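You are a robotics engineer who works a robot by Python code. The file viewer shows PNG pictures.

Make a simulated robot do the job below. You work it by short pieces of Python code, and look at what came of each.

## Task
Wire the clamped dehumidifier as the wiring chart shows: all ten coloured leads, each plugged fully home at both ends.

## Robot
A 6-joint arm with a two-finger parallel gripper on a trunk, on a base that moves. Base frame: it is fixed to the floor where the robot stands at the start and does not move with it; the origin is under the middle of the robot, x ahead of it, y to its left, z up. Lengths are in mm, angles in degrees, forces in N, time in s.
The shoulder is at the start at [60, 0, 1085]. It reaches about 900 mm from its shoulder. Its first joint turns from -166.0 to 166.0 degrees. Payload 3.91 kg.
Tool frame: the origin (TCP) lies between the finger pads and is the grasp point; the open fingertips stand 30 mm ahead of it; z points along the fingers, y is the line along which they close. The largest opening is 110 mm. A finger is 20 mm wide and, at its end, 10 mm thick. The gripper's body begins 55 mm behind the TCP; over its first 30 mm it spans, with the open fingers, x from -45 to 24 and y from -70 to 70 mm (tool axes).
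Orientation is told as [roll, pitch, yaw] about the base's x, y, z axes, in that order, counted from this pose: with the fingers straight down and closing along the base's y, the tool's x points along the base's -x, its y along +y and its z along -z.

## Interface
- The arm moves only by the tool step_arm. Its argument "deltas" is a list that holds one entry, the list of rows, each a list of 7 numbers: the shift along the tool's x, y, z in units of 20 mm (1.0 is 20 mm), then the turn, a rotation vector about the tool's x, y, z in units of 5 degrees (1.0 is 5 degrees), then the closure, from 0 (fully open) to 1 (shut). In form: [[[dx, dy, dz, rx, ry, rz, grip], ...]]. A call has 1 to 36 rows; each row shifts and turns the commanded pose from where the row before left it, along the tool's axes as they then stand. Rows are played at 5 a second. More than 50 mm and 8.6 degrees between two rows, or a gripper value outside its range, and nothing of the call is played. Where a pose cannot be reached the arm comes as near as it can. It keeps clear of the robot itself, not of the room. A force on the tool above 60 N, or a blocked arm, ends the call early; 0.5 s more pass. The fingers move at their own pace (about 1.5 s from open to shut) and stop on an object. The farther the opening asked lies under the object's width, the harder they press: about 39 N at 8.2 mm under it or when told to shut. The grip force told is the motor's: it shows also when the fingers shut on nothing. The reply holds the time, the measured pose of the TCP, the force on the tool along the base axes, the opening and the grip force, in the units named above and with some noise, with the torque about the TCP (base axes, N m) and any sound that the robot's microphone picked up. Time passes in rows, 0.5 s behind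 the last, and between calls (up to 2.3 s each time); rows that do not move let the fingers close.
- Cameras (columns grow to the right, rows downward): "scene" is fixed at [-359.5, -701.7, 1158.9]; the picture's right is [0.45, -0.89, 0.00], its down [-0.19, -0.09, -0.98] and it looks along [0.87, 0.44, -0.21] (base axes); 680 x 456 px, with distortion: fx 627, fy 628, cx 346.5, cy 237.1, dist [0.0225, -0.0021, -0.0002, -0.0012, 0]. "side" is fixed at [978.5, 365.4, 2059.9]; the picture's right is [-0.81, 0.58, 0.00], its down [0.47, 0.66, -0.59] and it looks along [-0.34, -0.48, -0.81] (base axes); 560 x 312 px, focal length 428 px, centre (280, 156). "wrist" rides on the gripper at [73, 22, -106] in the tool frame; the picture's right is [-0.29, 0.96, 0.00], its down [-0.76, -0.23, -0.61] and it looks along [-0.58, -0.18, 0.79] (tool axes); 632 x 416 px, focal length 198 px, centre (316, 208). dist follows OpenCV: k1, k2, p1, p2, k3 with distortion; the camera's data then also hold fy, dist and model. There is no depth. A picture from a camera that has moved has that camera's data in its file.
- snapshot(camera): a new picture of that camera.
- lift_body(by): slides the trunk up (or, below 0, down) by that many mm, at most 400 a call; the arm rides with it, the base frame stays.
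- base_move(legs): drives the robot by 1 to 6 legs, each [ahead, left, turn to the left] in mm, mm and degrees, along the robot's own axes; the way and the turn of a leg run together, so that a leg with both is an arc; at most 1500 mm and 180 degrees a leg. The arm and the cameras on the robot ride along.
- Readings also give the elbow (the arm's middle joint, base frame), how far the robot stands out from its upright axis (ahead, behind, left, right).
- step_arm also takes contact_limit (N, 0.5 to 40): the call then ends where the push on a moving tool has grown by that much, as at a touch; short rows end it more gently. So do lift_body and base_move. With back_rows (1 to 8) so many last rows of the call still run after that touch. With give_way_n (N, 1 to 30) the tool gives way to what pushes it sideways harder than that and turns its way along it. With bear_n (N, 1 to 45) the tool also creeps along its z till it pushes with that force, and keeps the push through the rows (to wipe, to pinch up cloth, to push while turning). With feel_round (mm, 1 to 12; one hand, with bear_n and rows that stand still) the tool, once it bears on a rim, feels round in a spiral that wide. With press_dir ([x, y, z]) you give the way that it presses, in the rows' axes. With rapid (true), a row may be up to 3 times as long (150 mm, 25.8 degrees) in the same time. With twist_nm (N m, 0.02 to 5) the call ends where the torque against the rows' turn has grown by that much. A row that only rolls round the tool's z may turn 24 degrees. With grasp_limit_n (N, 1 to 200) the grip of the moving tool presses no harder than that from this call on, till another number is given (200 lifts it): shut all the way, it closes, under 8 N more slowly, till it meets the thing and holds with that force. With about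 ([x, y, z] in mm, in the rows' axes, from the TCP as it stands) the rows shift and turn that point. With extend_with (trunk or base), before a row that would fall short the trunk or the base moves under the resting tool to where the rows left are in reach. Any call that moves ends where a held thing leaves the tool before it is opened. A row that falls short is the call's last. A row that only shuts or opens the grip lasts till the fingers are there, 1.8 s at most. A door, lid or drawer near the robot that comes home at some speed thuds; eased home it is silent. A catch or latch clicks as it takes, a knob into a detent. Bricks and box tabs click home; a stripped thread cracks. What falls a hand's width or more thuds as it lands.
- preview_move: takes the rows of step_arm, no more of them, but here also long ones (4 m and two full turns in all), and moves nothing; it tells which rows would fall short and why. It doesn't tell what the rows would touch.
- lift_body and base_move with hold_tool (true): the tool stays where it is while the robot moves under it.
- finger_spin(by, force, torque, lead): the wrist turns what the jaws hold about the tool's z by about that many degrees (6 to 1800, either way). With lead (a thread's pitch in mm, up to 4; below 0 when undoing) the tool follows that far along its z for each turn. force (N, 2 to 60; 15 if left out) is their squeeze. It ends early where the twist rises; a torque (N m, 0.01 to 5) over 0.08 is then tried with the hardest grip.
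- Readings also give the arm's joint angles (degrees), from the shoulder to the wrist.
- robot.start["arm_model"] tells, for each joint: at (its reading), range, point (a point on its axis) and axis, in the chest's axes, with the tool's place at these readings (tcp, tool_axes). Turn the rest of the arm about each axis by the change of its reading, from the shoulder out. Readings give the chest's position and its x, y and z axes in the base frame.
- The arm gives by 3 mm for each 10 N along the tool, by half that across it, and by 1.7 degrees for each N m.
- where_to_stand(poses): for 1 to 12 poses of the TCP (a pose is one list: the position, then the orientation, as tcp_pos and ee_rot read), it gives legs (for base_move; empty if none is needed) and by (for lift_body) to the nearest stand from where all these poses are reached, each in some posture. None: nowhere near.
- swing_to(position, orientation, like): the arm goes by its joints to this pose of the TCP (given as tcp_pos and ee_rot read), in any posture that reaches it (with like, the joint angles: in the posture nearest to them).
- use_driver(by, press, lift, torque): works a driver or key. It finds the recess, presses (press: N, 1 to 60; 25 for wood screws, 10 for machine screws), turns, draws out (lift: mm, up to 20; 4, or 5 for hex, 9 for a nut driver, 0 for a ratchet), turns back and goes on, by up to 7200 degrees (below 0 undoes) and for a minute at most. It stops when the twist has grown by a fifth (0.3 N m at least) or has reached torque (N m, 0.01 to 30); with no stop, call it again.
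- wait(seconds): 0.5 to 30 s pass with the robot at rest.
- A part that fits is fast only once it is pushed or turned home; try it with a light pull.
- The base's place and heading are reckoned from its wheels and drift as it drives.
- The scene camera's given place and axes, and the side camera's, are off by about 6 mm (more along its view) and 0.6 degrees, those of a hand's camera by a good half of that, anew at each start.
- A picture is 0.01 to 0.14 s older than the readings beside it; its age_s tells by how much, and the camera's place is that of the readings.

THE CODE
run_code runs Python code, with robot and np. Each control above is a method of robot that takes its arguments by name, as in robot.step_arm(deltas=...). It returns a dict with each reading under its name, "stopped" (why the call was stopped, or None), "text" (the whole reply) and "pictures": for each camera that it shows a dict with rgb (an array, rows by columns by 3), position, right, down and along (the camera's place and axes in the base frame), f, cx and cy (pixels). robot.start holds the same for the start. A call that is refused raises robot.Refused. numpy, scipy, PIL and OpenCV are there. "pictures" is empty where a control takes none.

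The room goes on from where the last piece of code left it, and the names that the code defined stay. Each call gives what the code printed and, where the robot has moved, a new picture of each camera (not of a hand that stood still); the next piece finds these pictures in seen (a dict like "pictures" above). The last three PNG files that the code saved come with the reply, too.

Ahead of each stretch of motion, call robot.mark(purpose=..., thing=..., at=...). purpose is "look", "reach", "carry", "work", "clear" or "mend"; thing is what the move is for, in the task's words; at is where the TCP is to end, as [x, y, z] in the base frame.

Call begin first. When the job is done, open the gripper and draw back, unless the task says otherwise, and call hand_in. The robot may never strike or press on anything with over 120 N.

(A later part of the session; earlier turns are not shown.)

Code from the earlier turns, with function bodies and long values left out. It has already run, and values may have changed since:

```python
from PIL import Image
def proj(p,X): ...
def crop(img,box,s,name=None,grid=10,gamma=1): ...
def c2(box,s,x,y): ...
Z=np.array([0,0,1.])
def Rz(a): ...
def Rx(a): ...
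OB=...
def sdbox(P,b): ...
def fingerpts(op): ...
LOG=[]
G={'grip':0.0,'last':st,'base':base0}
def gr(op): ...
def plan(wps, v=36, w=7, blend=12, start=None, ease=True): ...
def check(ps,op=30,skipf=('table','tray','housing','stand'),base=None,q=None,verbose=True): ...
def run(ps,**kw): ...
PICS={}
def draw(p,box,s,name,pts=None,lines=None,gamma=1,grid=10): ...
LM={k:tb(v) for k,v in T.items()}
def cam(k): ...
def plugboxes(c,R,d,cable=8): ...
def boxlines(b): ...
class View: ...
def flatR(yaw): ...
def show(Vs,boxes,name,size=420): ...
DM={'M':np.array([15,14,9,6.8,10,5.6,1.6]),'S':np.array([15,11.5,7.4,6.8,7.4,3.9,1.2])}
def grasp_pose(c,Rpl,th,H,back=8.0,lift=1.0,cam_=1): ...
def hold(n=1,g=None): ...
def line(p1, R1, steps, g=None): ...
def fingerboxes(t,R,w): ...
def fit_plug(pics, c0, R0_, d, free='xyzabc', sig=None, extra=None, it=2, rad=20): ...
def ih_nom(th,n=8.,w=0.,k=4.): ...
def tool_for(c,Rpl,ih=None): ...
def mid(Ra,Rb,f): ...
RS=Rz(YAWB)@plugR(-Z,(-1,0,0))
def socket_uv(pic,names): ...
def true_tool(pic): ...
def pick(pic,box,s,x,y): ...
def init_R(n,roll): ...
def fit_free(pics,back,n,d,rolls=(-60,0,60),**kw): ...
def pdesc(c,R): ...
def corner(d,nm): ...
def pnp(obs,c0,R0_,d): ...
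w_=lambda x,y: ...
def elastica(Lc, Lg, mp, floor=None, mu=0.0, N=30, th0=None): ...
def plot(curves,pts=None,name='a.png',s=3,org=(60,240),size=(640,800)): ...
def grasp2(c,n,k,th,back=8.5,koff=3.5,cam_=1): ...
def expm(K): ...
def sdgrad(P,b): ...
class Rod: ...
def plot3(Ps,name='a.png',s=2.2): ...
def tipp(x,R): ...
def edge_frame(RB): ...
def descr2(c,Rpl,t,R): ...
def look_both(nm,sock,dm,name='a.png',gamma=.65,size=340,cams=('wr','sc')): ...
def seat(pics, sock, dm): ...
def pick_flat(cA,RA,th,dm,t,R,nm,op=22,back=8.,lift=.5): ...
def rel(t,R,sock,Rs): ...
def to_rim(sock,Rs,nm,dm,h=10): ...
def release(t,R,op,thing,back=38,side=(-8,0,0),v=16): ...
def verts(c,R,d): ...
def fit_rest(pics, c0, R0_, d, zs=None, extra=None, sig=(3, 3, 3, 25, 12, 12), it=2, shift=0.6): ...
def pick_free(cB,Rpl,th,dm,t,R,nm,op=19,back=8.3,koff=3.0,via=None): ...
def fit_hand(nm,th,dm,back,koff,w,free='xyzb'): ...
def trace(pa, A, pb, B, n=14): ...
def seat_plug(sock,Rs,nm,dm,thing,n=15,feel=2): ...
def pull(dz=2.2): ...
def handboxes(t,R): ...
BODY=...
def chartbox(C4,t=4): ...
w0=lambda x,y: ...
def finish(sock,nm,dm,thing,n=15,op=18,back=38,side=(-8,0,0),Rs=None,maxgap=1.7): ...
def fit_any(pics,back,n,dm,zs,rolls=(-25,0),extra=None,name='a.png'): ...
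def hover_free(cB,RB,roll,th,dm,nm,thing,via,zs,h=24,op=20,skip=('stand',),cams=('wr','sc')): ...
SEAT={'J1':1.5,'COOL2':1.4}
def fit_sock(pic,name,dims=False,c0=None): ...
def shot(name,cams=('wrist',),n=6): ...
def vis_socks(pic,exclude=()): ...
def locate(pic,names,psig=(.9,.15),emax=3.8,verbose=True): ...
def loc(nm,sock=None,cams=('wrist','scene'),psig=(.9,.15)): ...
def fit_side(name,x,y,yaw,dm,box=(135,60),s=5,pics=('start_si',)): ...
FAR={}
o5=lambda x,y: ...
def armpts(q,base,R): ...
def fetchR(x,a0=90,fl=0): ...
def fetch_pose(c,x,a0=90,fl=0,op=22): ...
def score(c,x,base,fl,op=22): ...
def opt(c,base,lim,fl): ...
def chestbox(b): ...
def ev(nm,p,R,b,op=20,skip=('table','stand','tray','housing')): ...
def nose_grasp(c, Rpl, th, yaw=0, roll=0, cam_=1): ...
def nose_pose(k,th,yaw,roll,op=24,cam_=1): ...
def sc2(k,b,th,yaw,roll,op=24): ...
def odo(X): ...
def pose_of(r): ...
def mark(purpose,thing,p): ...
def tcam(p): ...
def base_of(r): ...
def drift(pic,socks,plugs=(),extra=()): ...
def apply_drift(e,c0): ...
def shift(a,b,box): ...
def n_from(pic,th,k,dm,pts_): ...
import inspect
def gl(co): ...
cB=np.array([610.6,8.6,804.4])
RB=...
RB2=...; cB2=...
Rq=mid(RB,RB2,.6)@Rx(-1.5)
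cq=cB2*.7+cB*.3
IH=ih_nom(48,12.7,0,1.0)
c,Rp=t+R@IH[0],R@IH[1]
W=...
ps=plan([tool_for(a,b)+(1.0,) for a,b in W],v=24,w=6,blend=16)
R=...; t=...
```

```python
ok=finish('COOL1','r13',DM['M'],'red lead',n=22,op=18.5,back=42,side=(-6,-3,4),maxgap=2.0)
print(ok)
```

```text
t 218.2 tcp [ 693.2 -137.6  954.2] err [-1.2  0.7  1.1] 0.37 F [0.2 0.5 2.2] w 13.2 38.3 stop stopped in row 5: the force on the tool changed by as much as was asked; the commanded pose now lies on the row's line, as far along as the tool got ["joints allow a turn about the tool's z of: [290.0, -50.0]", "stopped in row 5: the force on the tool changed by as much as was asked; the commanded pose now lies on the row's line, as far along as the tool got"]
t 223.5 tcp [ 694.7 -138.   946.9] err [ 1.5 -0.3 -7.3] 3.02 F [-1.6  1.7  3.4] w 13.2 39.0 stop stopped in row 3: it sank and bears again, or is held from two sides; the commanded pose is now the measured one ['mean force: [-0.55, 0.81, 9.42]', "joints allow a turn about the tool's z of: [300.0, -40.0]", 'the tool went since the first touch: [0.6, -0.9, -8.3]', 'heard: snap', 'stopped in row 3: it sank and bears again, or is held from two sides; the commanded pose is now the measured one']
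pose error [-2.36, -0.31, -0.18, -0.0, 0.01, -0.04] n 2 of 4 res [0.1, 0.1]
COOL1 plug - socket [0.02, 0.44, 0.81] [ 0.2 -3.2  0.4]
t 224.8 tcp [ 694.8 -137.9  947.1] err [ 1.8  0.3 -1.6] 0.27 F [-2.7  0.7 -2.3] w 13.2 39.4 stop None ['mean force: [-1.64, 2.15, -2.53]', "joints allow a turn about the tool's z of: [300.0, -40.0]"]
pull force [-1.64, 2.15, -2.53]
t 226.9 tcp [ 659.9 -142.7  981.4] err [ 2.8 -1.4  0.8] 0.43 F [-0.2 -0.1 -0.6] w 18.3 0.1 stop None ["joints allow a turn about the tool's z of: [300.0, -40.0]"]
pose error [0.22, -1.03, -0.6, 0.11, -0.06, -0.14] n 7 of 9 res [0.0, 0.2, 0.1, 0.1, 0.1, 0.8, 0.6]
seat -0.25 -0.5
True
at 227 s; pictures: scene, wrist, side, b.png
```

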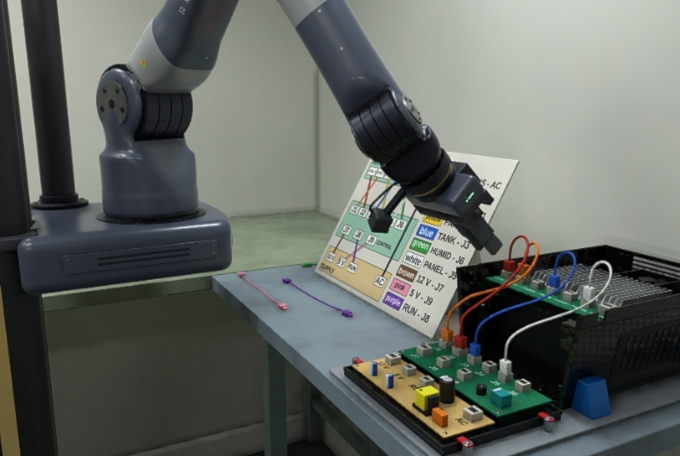

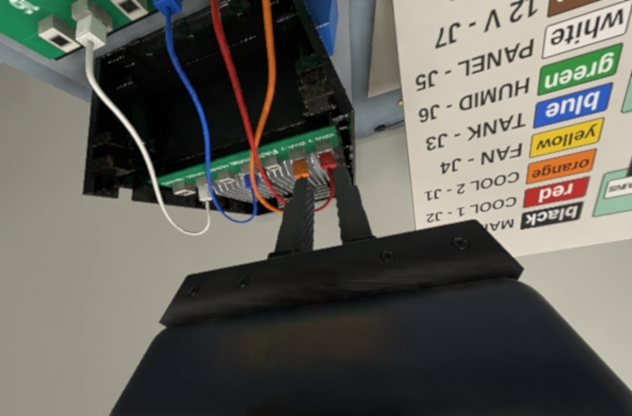

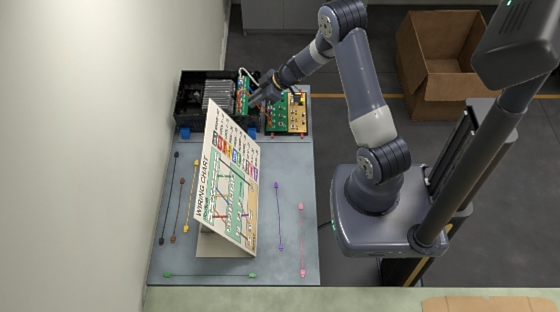

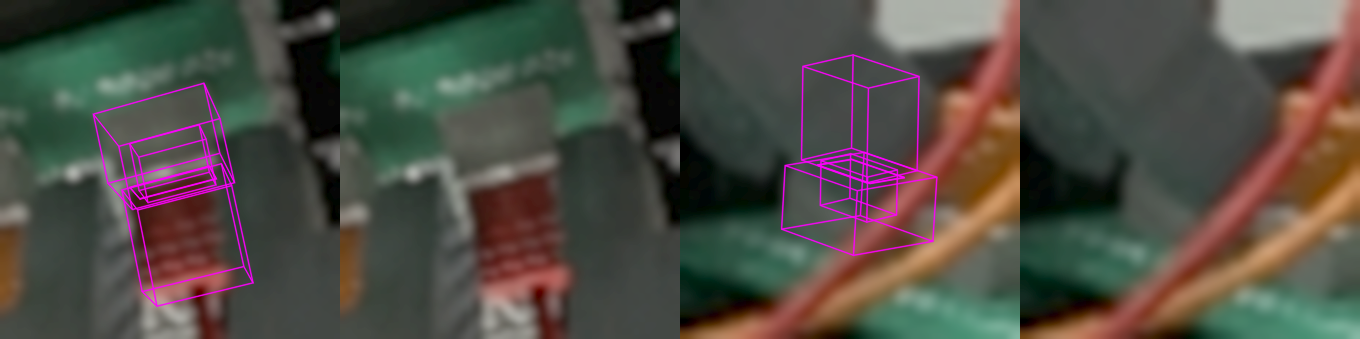

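```python
SEAT['COOL1']=0.
for s_,d_ in(('COOL1','M'),('COOL2','M'),('TANK','S'),('PANEL','S')): print(s_,seat(['r13r_wr'],s_,DM[d_]),seat(['r13r_sc'],s_,DM[d_]))
a_=crop(PICS['r13r_wr']['rgb'],(190,0,360,240),4,gamma=.7);b_=crop(PICS['r13r_sc']['rgb'],(435,225,600,360),7,gamma=.7)
Image.fromarray(a_).save('a.png');Image.fromarray(b_).save('b.png')
```

```text
COOL1 -0.25 -0.5
COOL2 1.5 1.75
TANK 1.25 0.0
PANEL 0.25 0.25
at 227 s; pictures: a.png, b.png
```

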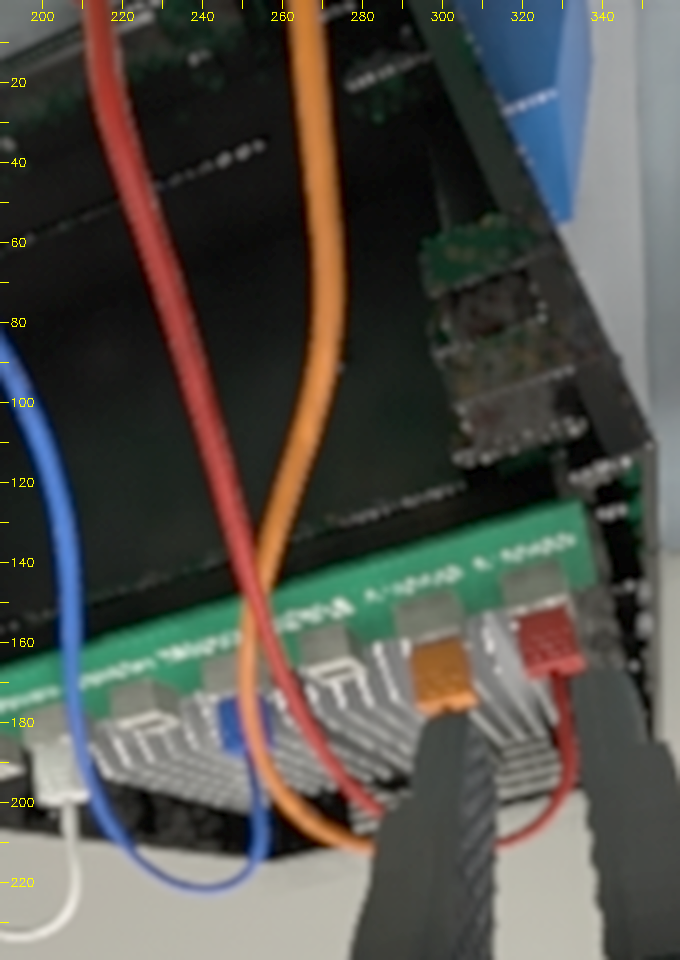

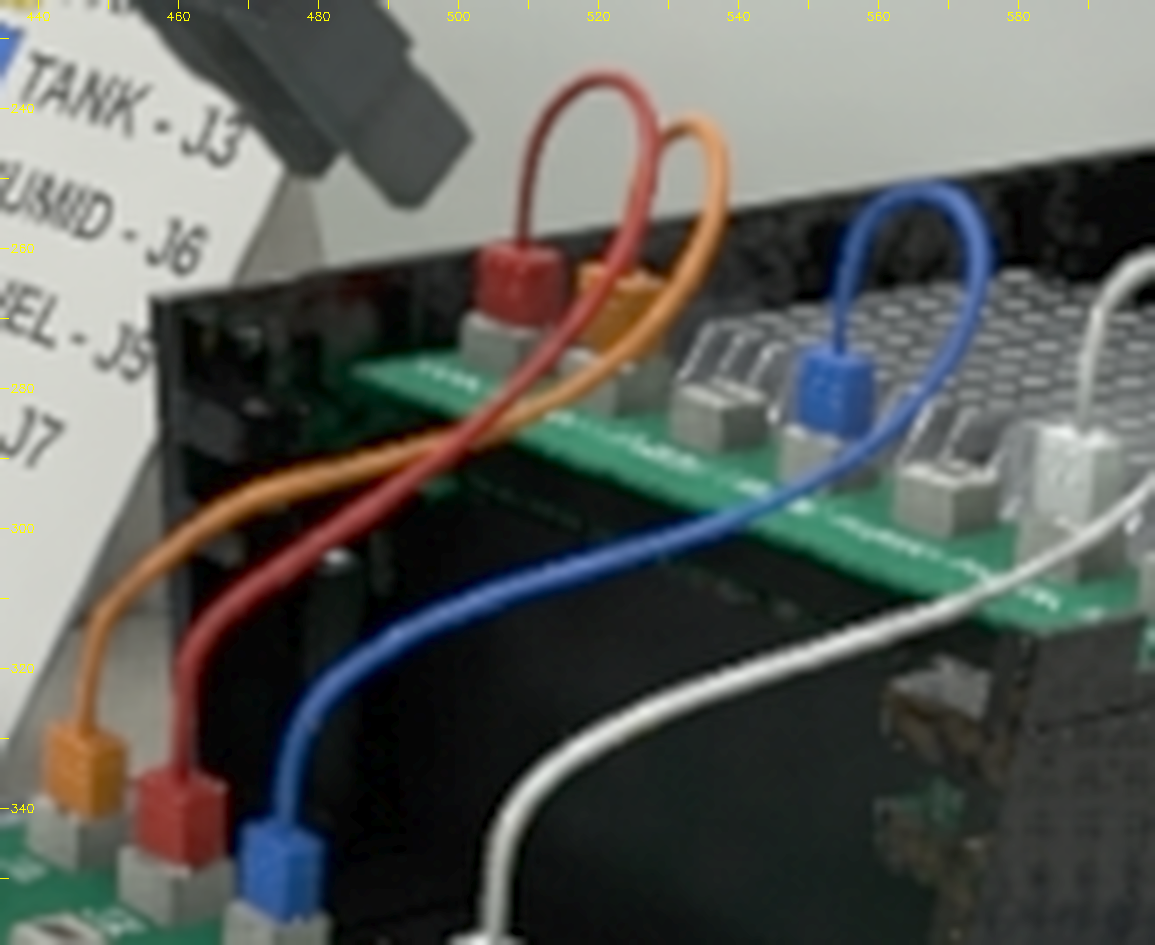

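```python
pw,psn=cam('r13r_wr'),cam('r13r_sc')
W_=lambda L:[c2((190,0),4,*x) for x in L];S_=lambda L:[c2((435,225),7,*x) for x in L]
top=lambda p,s:tuple(proj(p,LM[s]+[0,0,14.6])[0])
print(top(pw,'J2'),top(pw,'J1'))
CAB={}
CAB['red']=trace(pw,[top(pw,'J2')]+W_([(95,0),(110,100),(150,230),(195,380),(235,520),(270,640),(310,740),(360,805),(430,840),(500,843),(545,820),(568,770),(565,700),(555,672)]),psn,S_([(183,770),(187,680),(220,620),(300,560),(400,490),(490,405),(570,320),(630,240),(652,160),(640,100),(603,77),(560,100),(530,160),(523,240)]),n=24)[0]
CAB['orange']=trace(pw,[top(pw,'J1')]+W_([(307,0),(315,130),(328,260),(315,400),(278,530),(252,630),(250,720),(275,800),(330,840),(380,848),(430,830),(452,770),(445,712)]),psn,S_([(87,725),(95,640),(140,570),(220,510),(330,470),(450,440),(560,390),(660,310),(712,220),(715,155),(690,127),(655,140),(632,200),(625,270)]),n=24)[0]
print(np.hstack([CAB['red'],CAB['orange']]).round(0))
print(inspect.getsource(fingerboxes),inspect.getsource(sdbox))
```

```text
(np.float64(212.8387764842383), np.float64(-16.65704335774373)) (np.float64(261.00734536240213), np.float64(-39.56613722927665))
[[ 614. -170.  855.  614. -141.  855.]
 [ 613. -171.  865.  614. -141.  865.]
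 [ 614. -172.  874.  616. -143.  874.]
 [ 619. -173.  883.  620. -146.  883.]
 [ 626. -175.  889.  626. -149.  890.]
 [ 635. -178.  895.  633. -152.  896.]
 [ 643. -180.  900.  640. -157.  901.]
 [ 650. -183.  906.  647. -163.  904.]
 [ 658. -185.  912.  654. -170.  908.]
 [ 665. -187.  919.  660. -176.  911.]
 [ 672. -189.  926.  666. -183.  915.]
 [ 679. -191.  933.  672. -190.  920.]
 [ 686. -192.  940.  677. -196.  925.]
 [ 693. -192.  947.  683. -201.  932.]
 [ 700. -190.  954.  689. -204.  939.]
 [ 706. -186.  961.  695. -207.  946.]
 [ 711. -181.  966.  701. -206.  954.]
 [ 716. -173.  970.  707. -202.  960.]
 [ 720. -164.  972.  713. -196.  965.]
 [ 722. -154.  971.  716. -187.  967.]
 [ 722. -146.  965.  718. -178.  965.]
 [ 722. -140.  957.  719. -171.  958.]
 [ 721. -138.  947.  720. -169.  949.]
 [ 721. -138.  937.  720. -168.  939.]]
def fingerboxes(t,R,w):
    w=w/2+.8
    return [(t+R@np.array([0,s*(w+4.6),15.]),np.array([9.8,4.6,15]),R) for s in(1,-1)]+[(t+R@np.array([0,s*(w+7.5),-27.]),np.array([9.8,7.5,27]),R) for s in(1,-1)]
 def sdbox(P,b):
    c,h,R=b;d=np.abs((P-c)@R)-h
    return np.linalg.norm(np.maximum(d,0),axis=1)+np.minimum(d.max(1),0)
at 227 s; pictures: none, as the robot has not moved
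```

```python
IH=ih_nom(48,11.8,0,2.5)
pg,Rg=tool_for(LM['COOL2']+[0,0,1.5],RS)
ph=pg-17*Rg[:,2]+[0,.5,2]
ps=plan([(pg-38*Rg[:,2]+[-1,5,2],Rg,gr(18.5)),(ph,Rg,gr(18.5))],v=12,blend=6)
print(check(ps,op=19))
mark('mend','orange lead',pg);r=run(ps+[ps[-1]],contact_limit=4)
t,R=loc('o25','COOL2');G['cmd']=(t,R);print(t-ph)
v=View(cam('o25_wr'),LM['COOL2']+[0,0,10],40);draw(v.p,v.box,800//(v.box[2]-v.box[0]),'a.png',lines=[l for b in fingerboxes(t,R,18.5)+plugboxes(LM['COOL2']+[0,0,1.5],RS,DM['M']) for l in boxlines(b)],gamma=.7);
```

```text
rows 6 margin 47 maxjump 4 clear (25.1, 'finger-hwallL', 0) qend [  58.9   52.2   88.6   71.1   36.8 -116.7]
True
t 229.3 tcp [ 685.1 -165.   962.2] err [ 0.6  0.5 -0.1] 0.29 F [ 0.2 -0.3  1.1] w 18.3 0.1 stop None ["joints allow a turn about the tool's z of: [290.0, -50.0]"]
pose error [-2.44, -0.21, -0.38, 0.01, 0.02, -0.09] n 6 of 6 res [0.2, 0.0, 1.2, 1.4, 0.0, 0.5]
[-0.7 -0.3 -1.1]
at 229 s; pictures: scene, wrist, side, a.png
```

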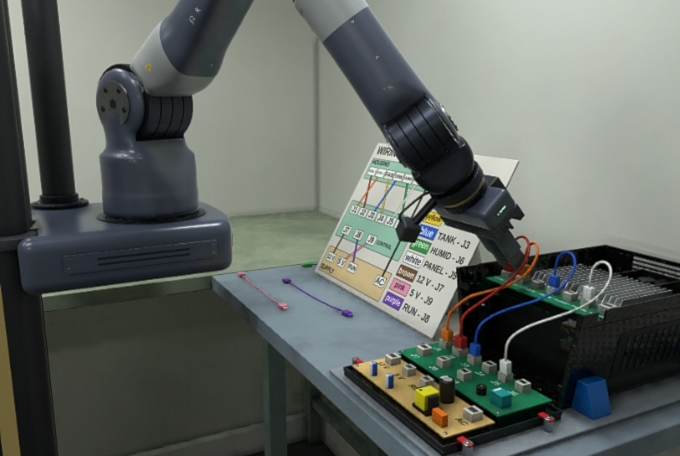

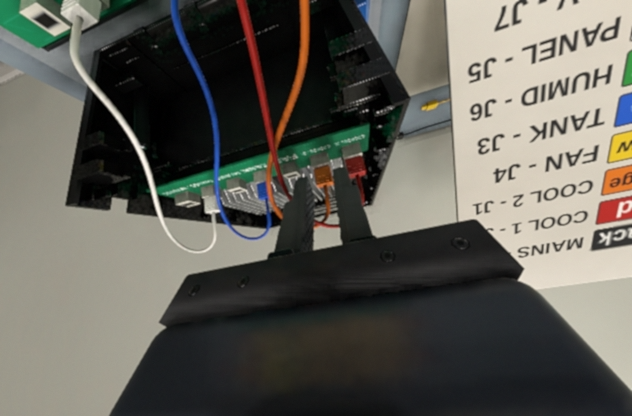

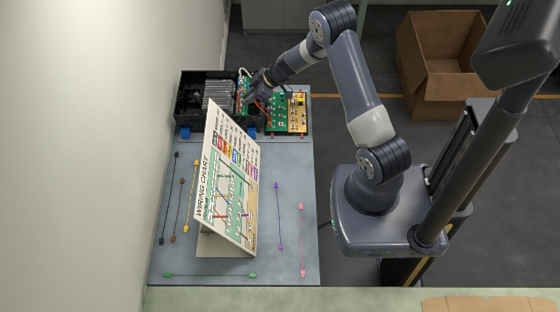

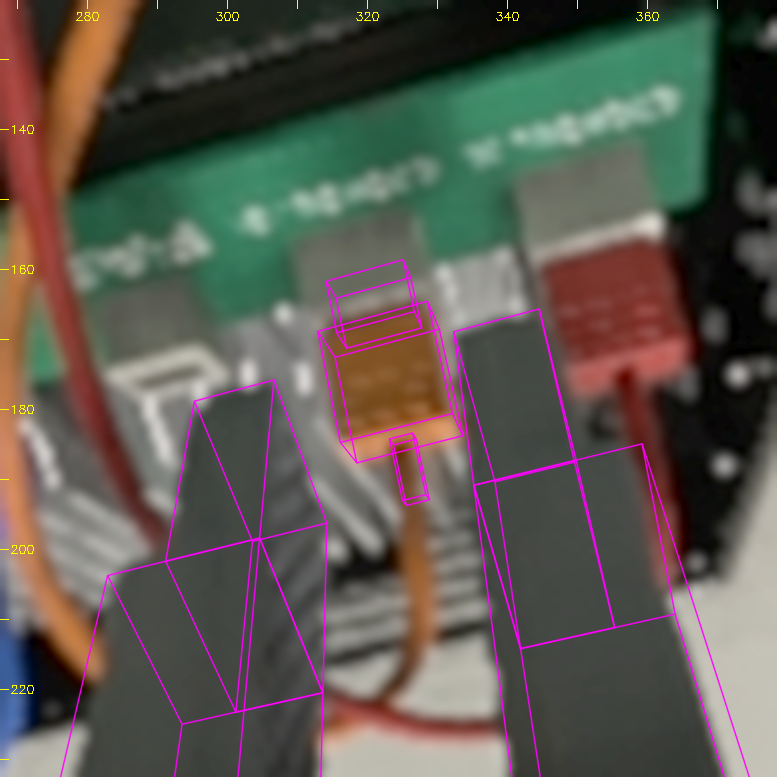

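```python
r=run(line(pg,Rg,[3,4.5,4,2.5,1.2],gr(18.5)),contact_limit=4)
r=run(hold(2,1.0))
ta,Ra=loc('o26','COOL2');rel(ta,Ra,'COOL2',RS);G['cmd']=(ta,Ra)
if 12<r['gripper_width']<14.5:
    mark('work','orange lead',ta-[0,0,1.5])
    r=run([(ta-[0,0,d_],Ra,1.0) for d_ in(1.5,4,6.5,8.5,10,10.8,10.8,10.8)])
    tq,Rq=loc('o27','COOL2');rel(tq,Rq,'COOL2',RS)
    look_both('o26','COOL2',DM['M'],'a.png');look_both('o27','COOL2',DM['M'],'b.png')
    r=run([(ta-[0,0,d_],Ra,1.0) for d_ in(8,4.5,2,.8,.1,.1,.1,.1)])
```

```text
t 230.6 tcp [ 697.8 -166.3  949.2] err [ 2.  -0.2  1.5] 0.29 F [-0.   1.6  0.2] w 18.3 0.0 stop None ["joints allow a turn about the tool's z of: [290.0, -50.0]"]
t 231.4 tcp [ 697.3 -166.6  948.7] err [ 1.5 -0.4  1. ] 0.43 F [-0.  -0.5  0. ] w 13.2 38.8 stop None ['mean force: [0.16, -0.14, 0.46]', "joints allow a turn about the tool's z of: [290.0, -50.0]"]
pose error [-0.4, -0.66, -1.23, -0.01, 0.01, -0.05] n 5 of 5 res [0.2, 1.1, 1.2, 0.2, 1.4]
COOL2 plug - socket [0.59, -0.15, 1.61] [ 0.  -0.  -0.4]
t 233.1 tcp [ 695.7 -165.   947.5] err [-0.7  1.1 10.5] 1.0 F [ 0.1  0.1 17.7] w 13.2 39.2 stop None ['mean force: [-0.34, 0.73, 18.0]', "joints allow a turn about the tool's z of: [290.0, -50.0]"]
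pose error [-0.72, -0.38, 0.07, 0.0, 0.01, -0.06] n 4 of 5 res [0.1, 0.3, 0.5, 0.3]
COOL2 plug - socket [-0.15, -0.16, 0.04] [-0.1 -1.2 -0.3]
t 234.8 tcp [ 697.4 -165.6  948.2] err [1.  0.5 0.5] 0.43 F [-3.4 -0.8 -0.4] w 13.2 38.9 stop None ['mean force: [-2.54, 0.57, 0.05]', "joints allow a turn about the tool's z of: [290.0, -50.0]"]
at 235 s; pictures: scene, wrist, side, a.png, b.png
```

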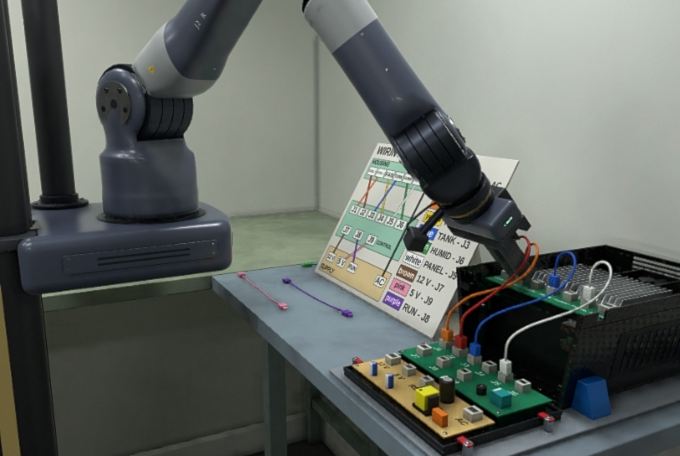

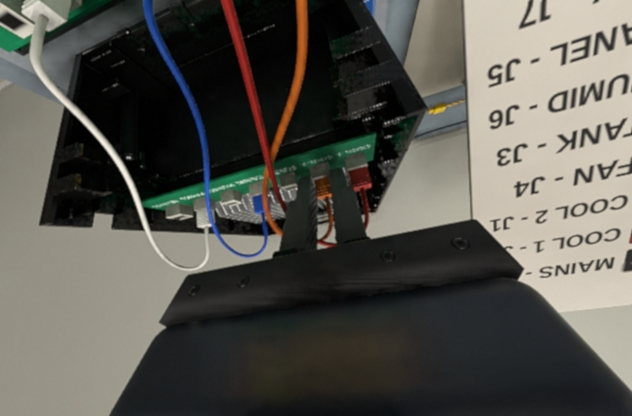

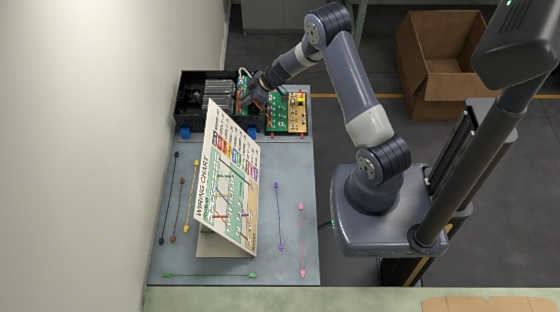

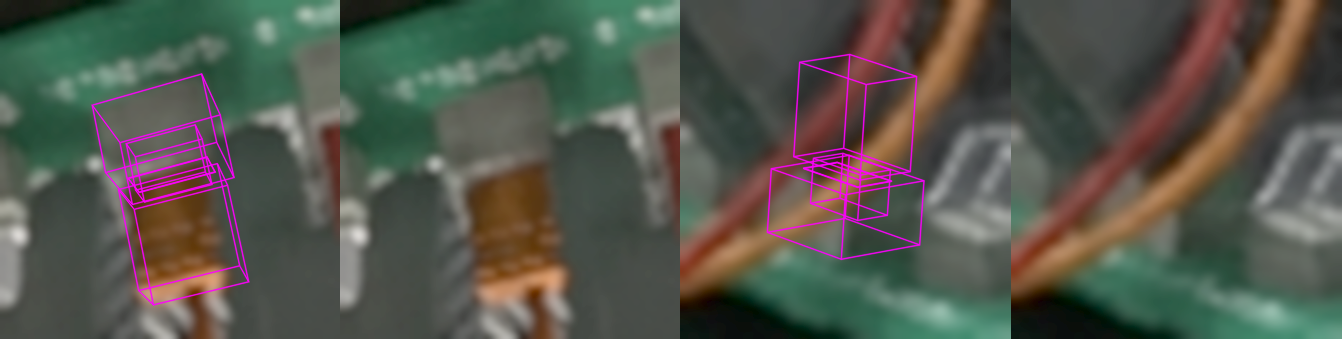

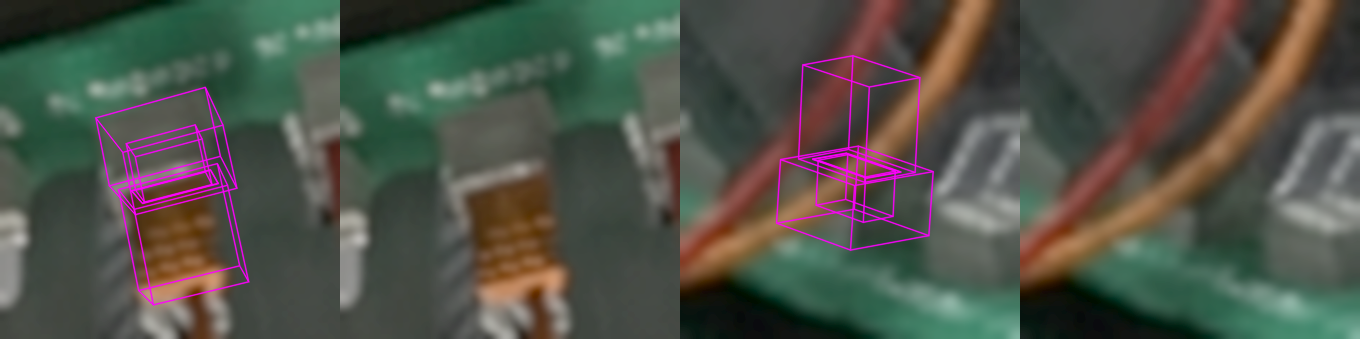

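```python
print({k:(OB[k][0],OB[k][1]) for k in('clampL1','clampL2','plate','tray','trafo','counter','standleg','stand')})
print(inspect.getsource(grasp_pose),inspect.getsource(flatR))
for k in FAR: print(k,end=' ');pdesc(*FAR[k])
cA,RA=FAR['green1']
for th,back,yaw,roll in((48,10.5,7,3),(48,10.5,7,-3),(48,10.5,7,0),(50,10,6,-4),(45,11.5,7,-3),(53,9.5,7,-3),(53,9.5,7,3)):
    Rq=Rz(yaw)@RA@Rx(roll);pg,Rg=grasp_pose(cA,Rq,th,7.8,back,.5);ev(f'{th} {yaw} {roll}',pg,Rg,G['base'],22,skip=('table',))
```

```text
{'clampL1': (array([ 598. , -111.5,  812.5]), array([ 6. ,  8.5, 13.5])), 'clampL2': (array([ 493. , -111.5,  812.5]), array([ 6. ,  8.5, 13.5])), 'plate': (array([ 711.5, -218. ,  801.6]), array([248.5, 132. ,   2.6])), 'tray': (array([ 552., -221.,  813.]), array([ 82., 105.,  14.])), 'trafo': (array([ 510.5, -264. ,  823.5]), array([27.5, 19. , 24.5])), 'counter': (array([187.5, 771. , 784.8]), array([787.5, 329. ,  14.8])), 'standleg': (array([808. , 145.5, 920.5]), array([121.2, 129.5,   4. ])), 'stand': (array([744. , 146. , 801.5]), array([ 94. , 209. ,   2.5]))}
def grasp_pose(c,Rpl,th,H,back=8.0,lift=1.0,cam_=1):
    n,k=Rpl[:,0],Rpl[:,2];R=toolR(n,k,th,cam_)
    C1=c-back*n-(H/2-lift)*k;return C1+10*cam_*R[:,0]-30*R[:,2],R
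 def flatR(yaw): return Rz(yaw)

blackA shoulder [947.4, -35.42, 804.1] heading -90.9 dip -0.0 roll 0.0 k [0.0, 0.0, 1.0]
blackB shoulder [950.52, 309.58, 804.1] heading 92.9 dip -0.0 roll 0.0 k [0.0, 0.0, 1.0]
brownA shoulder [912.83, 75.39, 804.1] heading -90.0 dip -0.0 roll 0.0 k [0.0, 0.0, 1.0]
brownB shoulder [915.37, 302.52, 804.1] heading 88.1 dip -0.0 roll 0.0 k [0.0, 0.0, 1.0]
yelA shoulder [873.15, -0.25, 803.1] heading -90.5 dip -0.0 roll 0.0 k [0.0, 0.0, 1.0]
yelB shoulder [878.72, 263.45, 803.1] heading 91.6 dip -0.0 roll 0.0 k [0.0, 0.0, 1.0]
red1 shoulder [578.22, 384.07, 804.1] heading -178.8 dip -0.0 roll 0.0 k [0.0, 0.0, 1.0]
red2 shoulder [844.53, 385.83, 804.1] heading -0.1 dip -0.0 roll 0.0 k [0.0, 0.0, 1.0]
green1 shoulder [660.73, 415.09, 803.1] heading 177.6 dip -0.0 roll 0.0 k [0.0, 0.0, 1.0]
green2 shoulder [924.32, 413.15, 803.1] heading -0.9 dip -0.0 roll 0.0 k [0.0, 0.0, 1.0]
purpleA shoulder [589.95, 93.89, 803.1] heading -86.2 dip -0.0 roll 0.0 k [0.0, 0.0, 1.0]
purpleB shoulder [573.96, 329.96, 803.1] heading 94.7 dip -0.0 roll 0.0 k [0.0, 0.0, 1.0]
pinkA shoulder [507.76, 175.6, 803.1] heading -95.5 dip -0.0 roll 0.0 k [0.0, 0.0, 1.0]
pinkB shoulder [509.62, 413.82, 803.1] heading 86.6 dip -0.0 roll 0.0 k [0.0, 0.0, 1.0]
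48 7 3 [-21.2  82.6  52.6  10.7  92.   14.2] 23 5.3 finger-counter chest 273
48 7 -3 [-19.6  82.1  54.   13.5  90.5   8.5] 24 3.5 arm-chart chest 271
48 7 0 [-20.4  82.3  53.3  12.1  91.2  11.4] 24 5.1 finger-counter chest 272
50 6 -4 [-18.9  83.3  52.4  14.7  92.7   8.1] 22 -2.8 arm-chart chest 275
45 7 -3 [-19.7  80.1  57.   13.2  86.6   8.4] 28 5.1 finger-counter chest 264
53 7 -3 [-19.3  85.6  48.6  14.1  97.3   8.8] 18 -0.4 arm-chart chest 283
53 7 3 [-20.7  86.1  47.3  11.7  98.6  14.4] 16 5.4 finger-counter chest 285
at 235 s; pictures: none, as the robot has not moved
```

```python
def chestclr(ps,b=None):
    b=G['base'] if b is None else b
    return round(min(sdbox(np.vstack([BODY,fingerpts(20)])@R.T+p,chestbox(b)).min() for p,R,g in ps))
Rq=Rz(7)@RA@Rx(3);pgG,RgG=grasp_pose(cA,Rq,48,7.8,10.5,.5)
t,R=G['cmd'];p1=t-45*R[:,2]+[-6,0,4]
hv=pgG+26*(.6*Z-.5*RgG[:,2])
wps=[(np.array([610,-110,1010.]),mid(R,RgG,.1),gr(22)),(np.array([575,120,1000.]),mid(R,RgG,.35),gr(22)),(np.array([590,360,960.]),mid(R,RgG,.7),gr(22)),(np.array([665,428,895.]),mid(R,RgG,.97),gr(22)),(hv,RgG,gr(22))]
ps=plan(wps,v=44,w=7,blend=30,start=(p1,R));print(check(ps,op=22,skipf=('table','counter')),chestclr(ps),hv)
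```

```text
rows 20 margin 20 maxjump 20 clear (13.1, 'body-chart', 18) qend [-20.9  80.4  51.9  10.6  94.8  14.6]
True 95 [696.2 419.7 851.5]
at 235 s; pictures: none, as the robot has not moved
```

```python
mark('work','orange lead',G['cmd'][0]+[0,0,1.4]);f=pull(1.4)
if f[2]<-1.2:
    t,R=G['cmd'];release(t-[0,0,1.2],R,18,'orange lead',back=45,side=(-6,1,4))
    G['cmd']=loc('o28',None,('wrist','scene'))
    for s_,d_ in(('COOL1','M'),('COOL2','M')): print(s_,seat(['o28_wr'],s_,DM[d_]),seat(['o28_sc'],s_,DM[d_]))
    SEAT['COOL2']=0.
    ps=plan(wps,v=44,w=7,blend=30);assert check(ps,op=22,skipf=('table','counter'))
    mark('reach','green lead',pgG);r=run(ps+[ps[-1]])
    shot('g1',('wrist','scene','side'));t,R=true_tool('g1_wr');G['cmd']=(t,R)
    c,Rr,e,Vs,B=fit_plug(['g1_wr'],cA,RA,DM['S'],free='xyc',extra=fingerboxes(t,R,22),sig=[4,4,4,5,5,5]);pdesc(c,Rr);print(e);show(Vs,B[:2],'a.png',420)
```

```text
t 236.1 tcp [ 697.5 -165.7  948.4] err [ 1.   0.4 -0.7] 0.36 F [ 0.   0.9 -1.7] w 13.2 39.4 stop None ['mean force: [-0.55, 0.58, -1.61]', "joints allow a turn about the tool's z of: [290.0, -50.0]"]
pull force [-0.55, 0.58, -1.61]
t 238.3 tcp [ 662.5 -160.4  983.6] err [ 2.1  4.3 -1.7] 0.46 F [-0.   3.3 -8.2] w 17.8 0.1 stop None ["joints allow a turn about the tool's z of: [280.0, -50.0]"]
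pose error [-0.75, -1.54, -0.16, -0.0, 0.02, -0.04] n 6 of 8 res [1.1, 0.2, 1.1, 1.0, 0.6, 0.7]
COOL1 -1.0 -1.0
COOL2 1.0 0.0
rows 20 margin 20 maxjump 20 clear (13.1, 'body-chart', 18) qend [-20.9  80.4  51.9  10.6  94.8  14.6]
t 243.6 tcp [693.7 417.2 851.4] err [-2.5 -2.5 -0.1] 0.46 F [0.9 0.4 0.1] w 22.6 0.0 stop None ["joints allow a turn about the tool's z of: [150.0, -180.0]"]
shoulder [660.54, 416.25, 803.1] heading 173.5 dip -0.0 roll 0.0 k [0.0, 0.0, 1.0]
2.6698242117752833
at 244 s; pictures: scene, wrist, side, a.png
```

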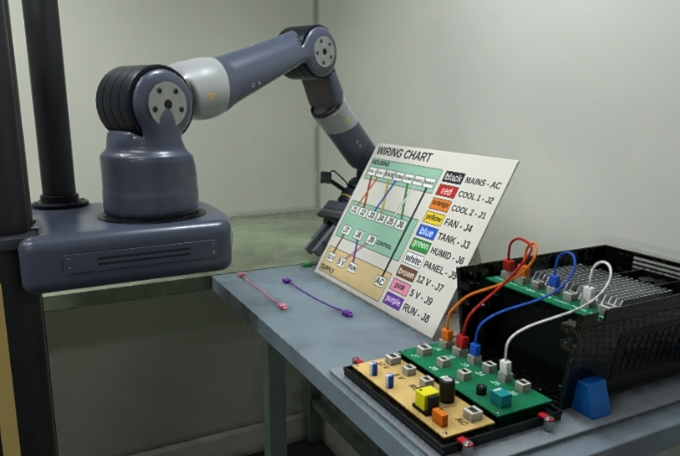

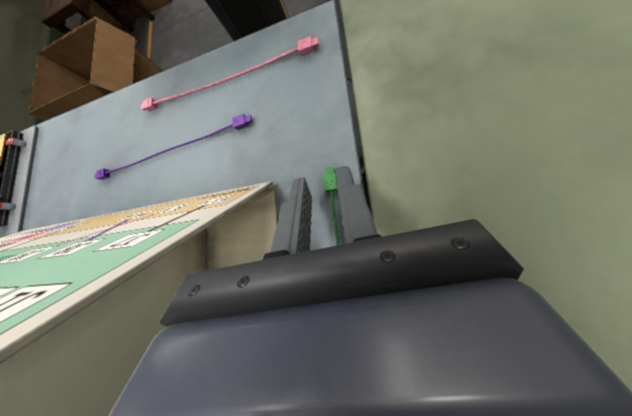

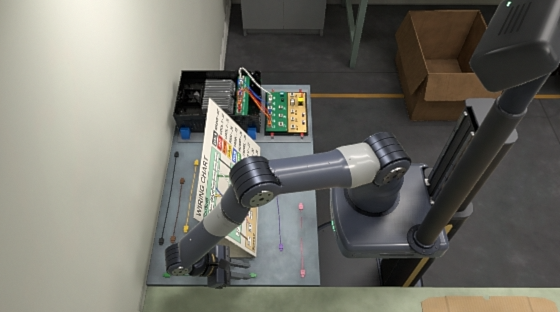

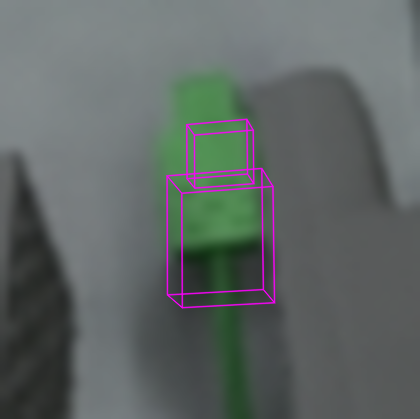

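```python
a_=crop(PICS['o28_wr']['rgb'],(190,60,380,270),4,gamma=.6);b_=crop(PICS['o28_sc']['rgb'],(435,205,600,360),5.4,gamma=.7)
Image.fromarray(np.hstack([a_[:830],b_[:830]])).save('a.png')
crop(PICS['g1_sc']['rgb'],(435,225,600,360),7,'b.png',gamma=.7)
for s_,d_ in(('COOL1','M'),('COOL2','M'),('J1','M'),('J2','M'),('J3','S'),('TANK','S')): print(s_,seat(['g1_sc'],s_,DM[d_]),seat(['r13r_sc'],s_,DM[d_]))
print(LOG[-2]['text'])
```

```text
COOL1 1.0 -0.5
COOL2 0.0 1.75
J1 -0.5 -0.5
J2 -1.0 -0.5
J3 0.0 0.25
TANK 0.0 0.0
clock: 238.3
tcp_pos: [444.7, -514.5, 983.6]
ee_rot: [0.5, -41.8, -36.5]
ft_force: [1.9, 2.7, -8.2]
torque: [0.21, -0.09, -0.02]
gripper_width: 17.8
gripper_force: 0.1
joint angles: [61.6, 47.9, 0.0, 91.9, 68.3, 38.7, -115.4]
elbow: [353.8, -242.2, 1413.2]
joints allow a turn about the tool's z of: [280.0, -50.0]
trunk travel left (down, up): [-587.0, 3.0]
robot x, y, heading: [330.4, 40.7, -35.0]
stands out: [436.0, 296.0, 296.0, 450.0]
chest position: [333.4, 39.3, 1146.7]
chest axes: [[0.8196, -0.5729, -0.0006], [0.5729, 0.8196, 0.0007], [0.0001, -0.0009, 1.0]]
at 244 s; pictures: a.png, b.png
```

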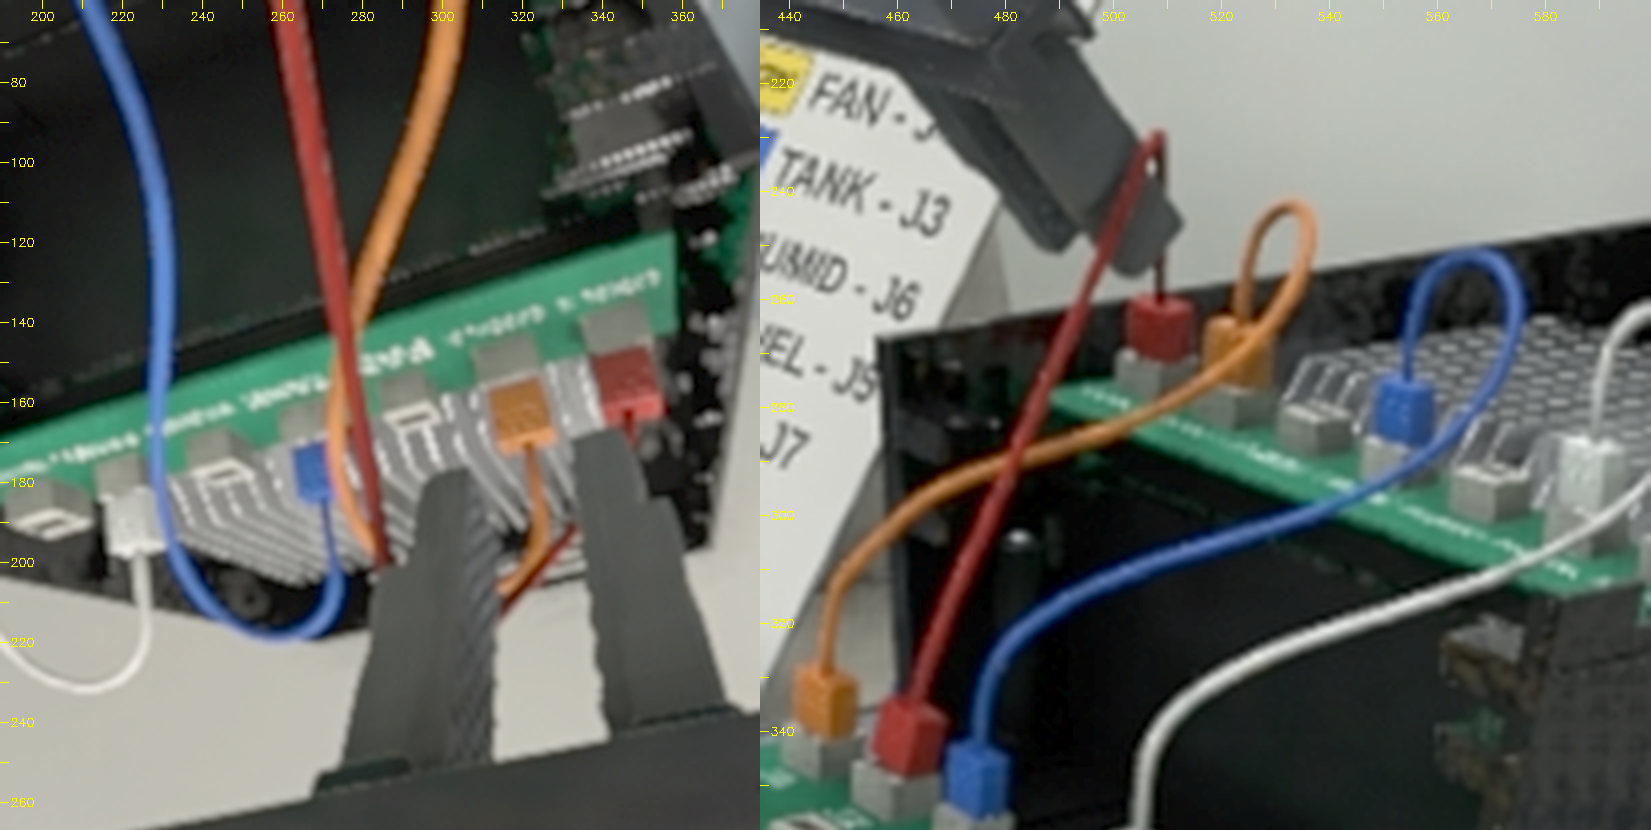

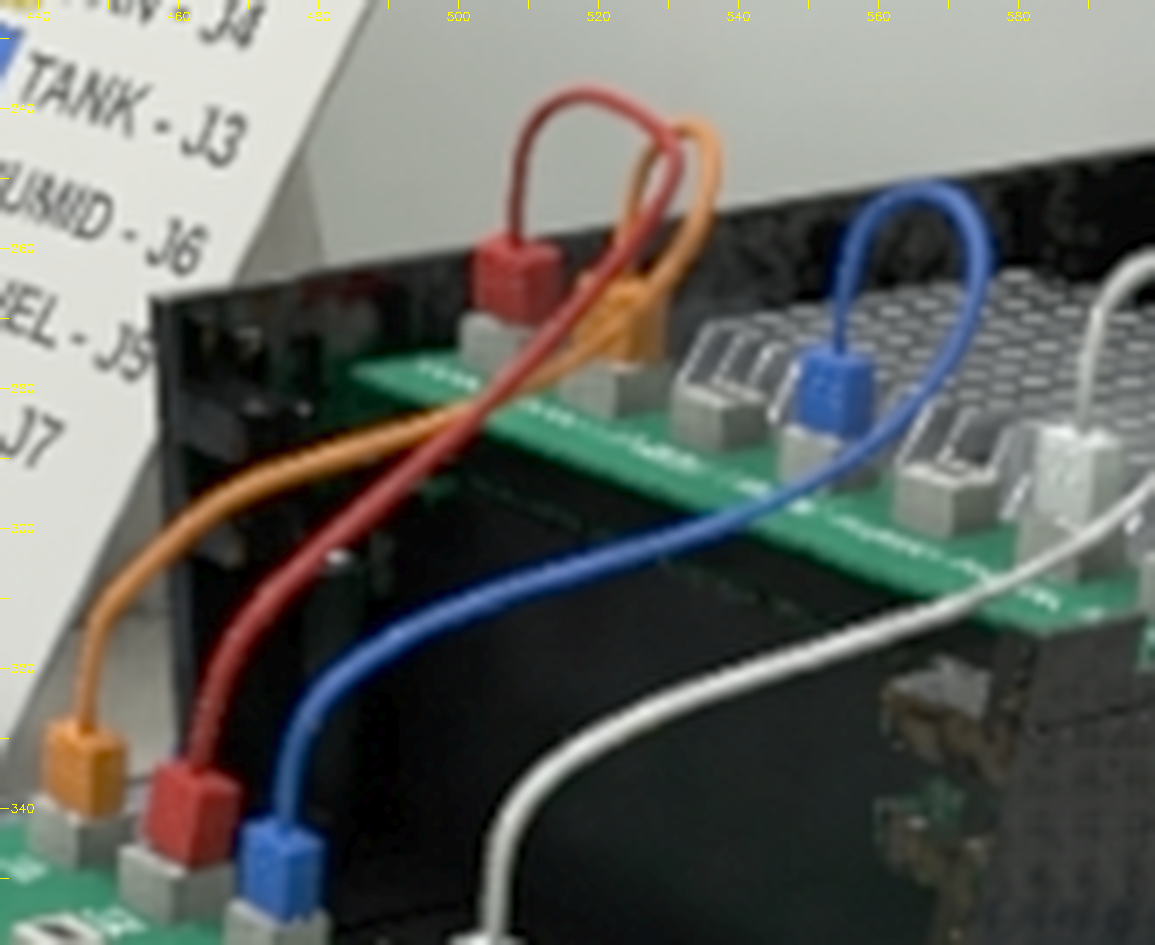

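```python
for dx in(4,7):
    c,Rr,e,Vs,B=fit_plug(['g1_wr'],cA+dx*RA[:,0],RA,DM['S'],free='xyc',extra=fingerboxes(t,R,22),sig=[4,4,4,5,5,5]);pdesc(c,Rr);print(e)
show(Vs,B[:2],'a.png',420)
for k in('pinkA','pinkB','purpleA','purpleB'):
    c_,R_,e,Vs_,B_=fit_plug(['g1_wr'],*FAR[k],DM['S'],free='xyc',sig=[8,8,8,5,5,5],it=3);print(k,c_-FAR[k][0],round(e,2))
c_,R_,e,Vs_,B_=fit_plug(['o28_si'] if 'o28_si' in PICS else ['r13r_si'],cA,RA,DM['S'],free='xy',sig=[8]*6,it=3);print('side',c_,e)
print(t,pose_of(G['last'])[0])
draw(cam('g1_wr'),(80,20,400,260),3,'b.png',lines=[l for k in('pinkA','pinkB','purpleA','purpleB','green1') for b in plugboxes(*FAR[k],DM['S'])[:2] for l in boxlines(b)]);
```

```text
shoulder [654.83, 415.63, 803.1] heading 177.9 dip -0.0 roll 0.0 k [0.0, 0.0, 1.0]
0.9620993330298475
shoulder [654.83, 415.67, 803.1] heading 177.7 dip -0.0 roll 0.0 k [0.0, 0.0, 1.0]
0.9598204449494515
pinkA [0.8 3.1 0. ] 1.5
pinkB [0.2 0.5 0. ] 1.32
purpleA [0.6 2.2 0. ] 1.37
purpleB [0.4 1.1 0. ] 1.34
side [660.6 415.3 803.1] 1.61650862872832
[691.9 417.1 849.3] [693.7 417.2 851.4]
at 244 s; pictures: a.png, b.png
```

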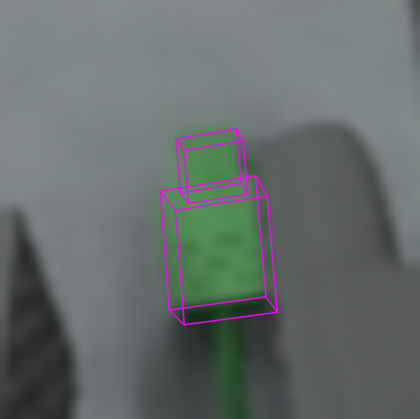

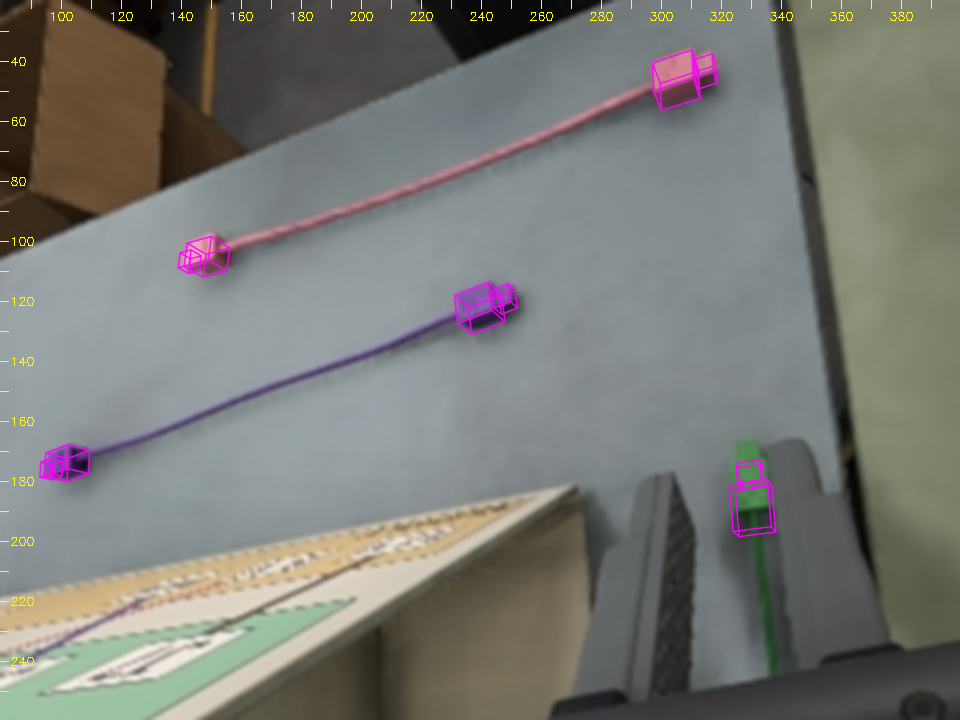

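```python
cA,RA=c.copy(),Rr.copy();FAR['green1']=(cA,RA)
Rq=Rz(6)@RA@Rx(2);pg,Rg=grasp_pose(cA,Rq,48,7.8,10.5,.5);ev('g',pg,Rg,G['base'],22,skip=('table','counter'))
G['cmd']=(t,R)
ps=line(pg,Rg,[4,5.5,5.5,5,3,1.5,.8,.5],gr(21));assert check(ps,op=22,skipf=('table','counter'))
r=run(ps+[ps[-1]],contact_limit=2.5)
shot('g2',('wrist',));t,R=true_tool('g2_wr');print(t-pg,'C1 z',(t+R@[-10,0,30])[2])
c,Rr,e,Vs,B=fit_plug(['g2_wr'],cA,RA,DM['S'],free='xyc',extra=fingerboxes(t,R,21),sig=[4,4,4,5,5,5]);pdesc(c,Rr);print(e);descr2(c,Rr,t,R);show(Vs,B[:2]+B[3:5],'a.png',420);
```

```text
g [-20.9  81.8  54.7  11.9  90.5  13.7] 25 10.4 body-chart chest 267
rows 8 margin 21 maxjump 1 clear (10.4, 'body-chart', 7) qend [-20.9  81.8  54.7  11.9  90.5  13.7]
t 245.5 tcp [683.3 419.2 829. ] err [2.5 1.  1.8] 0.21 F [-0.3 -1.2 -0.2] w 21.7 0.1 stop None ["joints allow a turn about the tool's z of: [150.0, -180.0]"]
[ 3.1  2.2 -0. ] C1 z 799.6347554281274
shoulder [656.77, 417.92, 803.1] heading 178.4 dip -0.0 roll 0.0 k [0.0, 0.0, 1.0]
1.3685269382528615
theta 47.7 shoulder from C1 [11.73, -0.15, 3.43] y in plug axes [0.091, -0.995, -0.039]
at 246 s; pictures: scene, wrist, side, a.png
```

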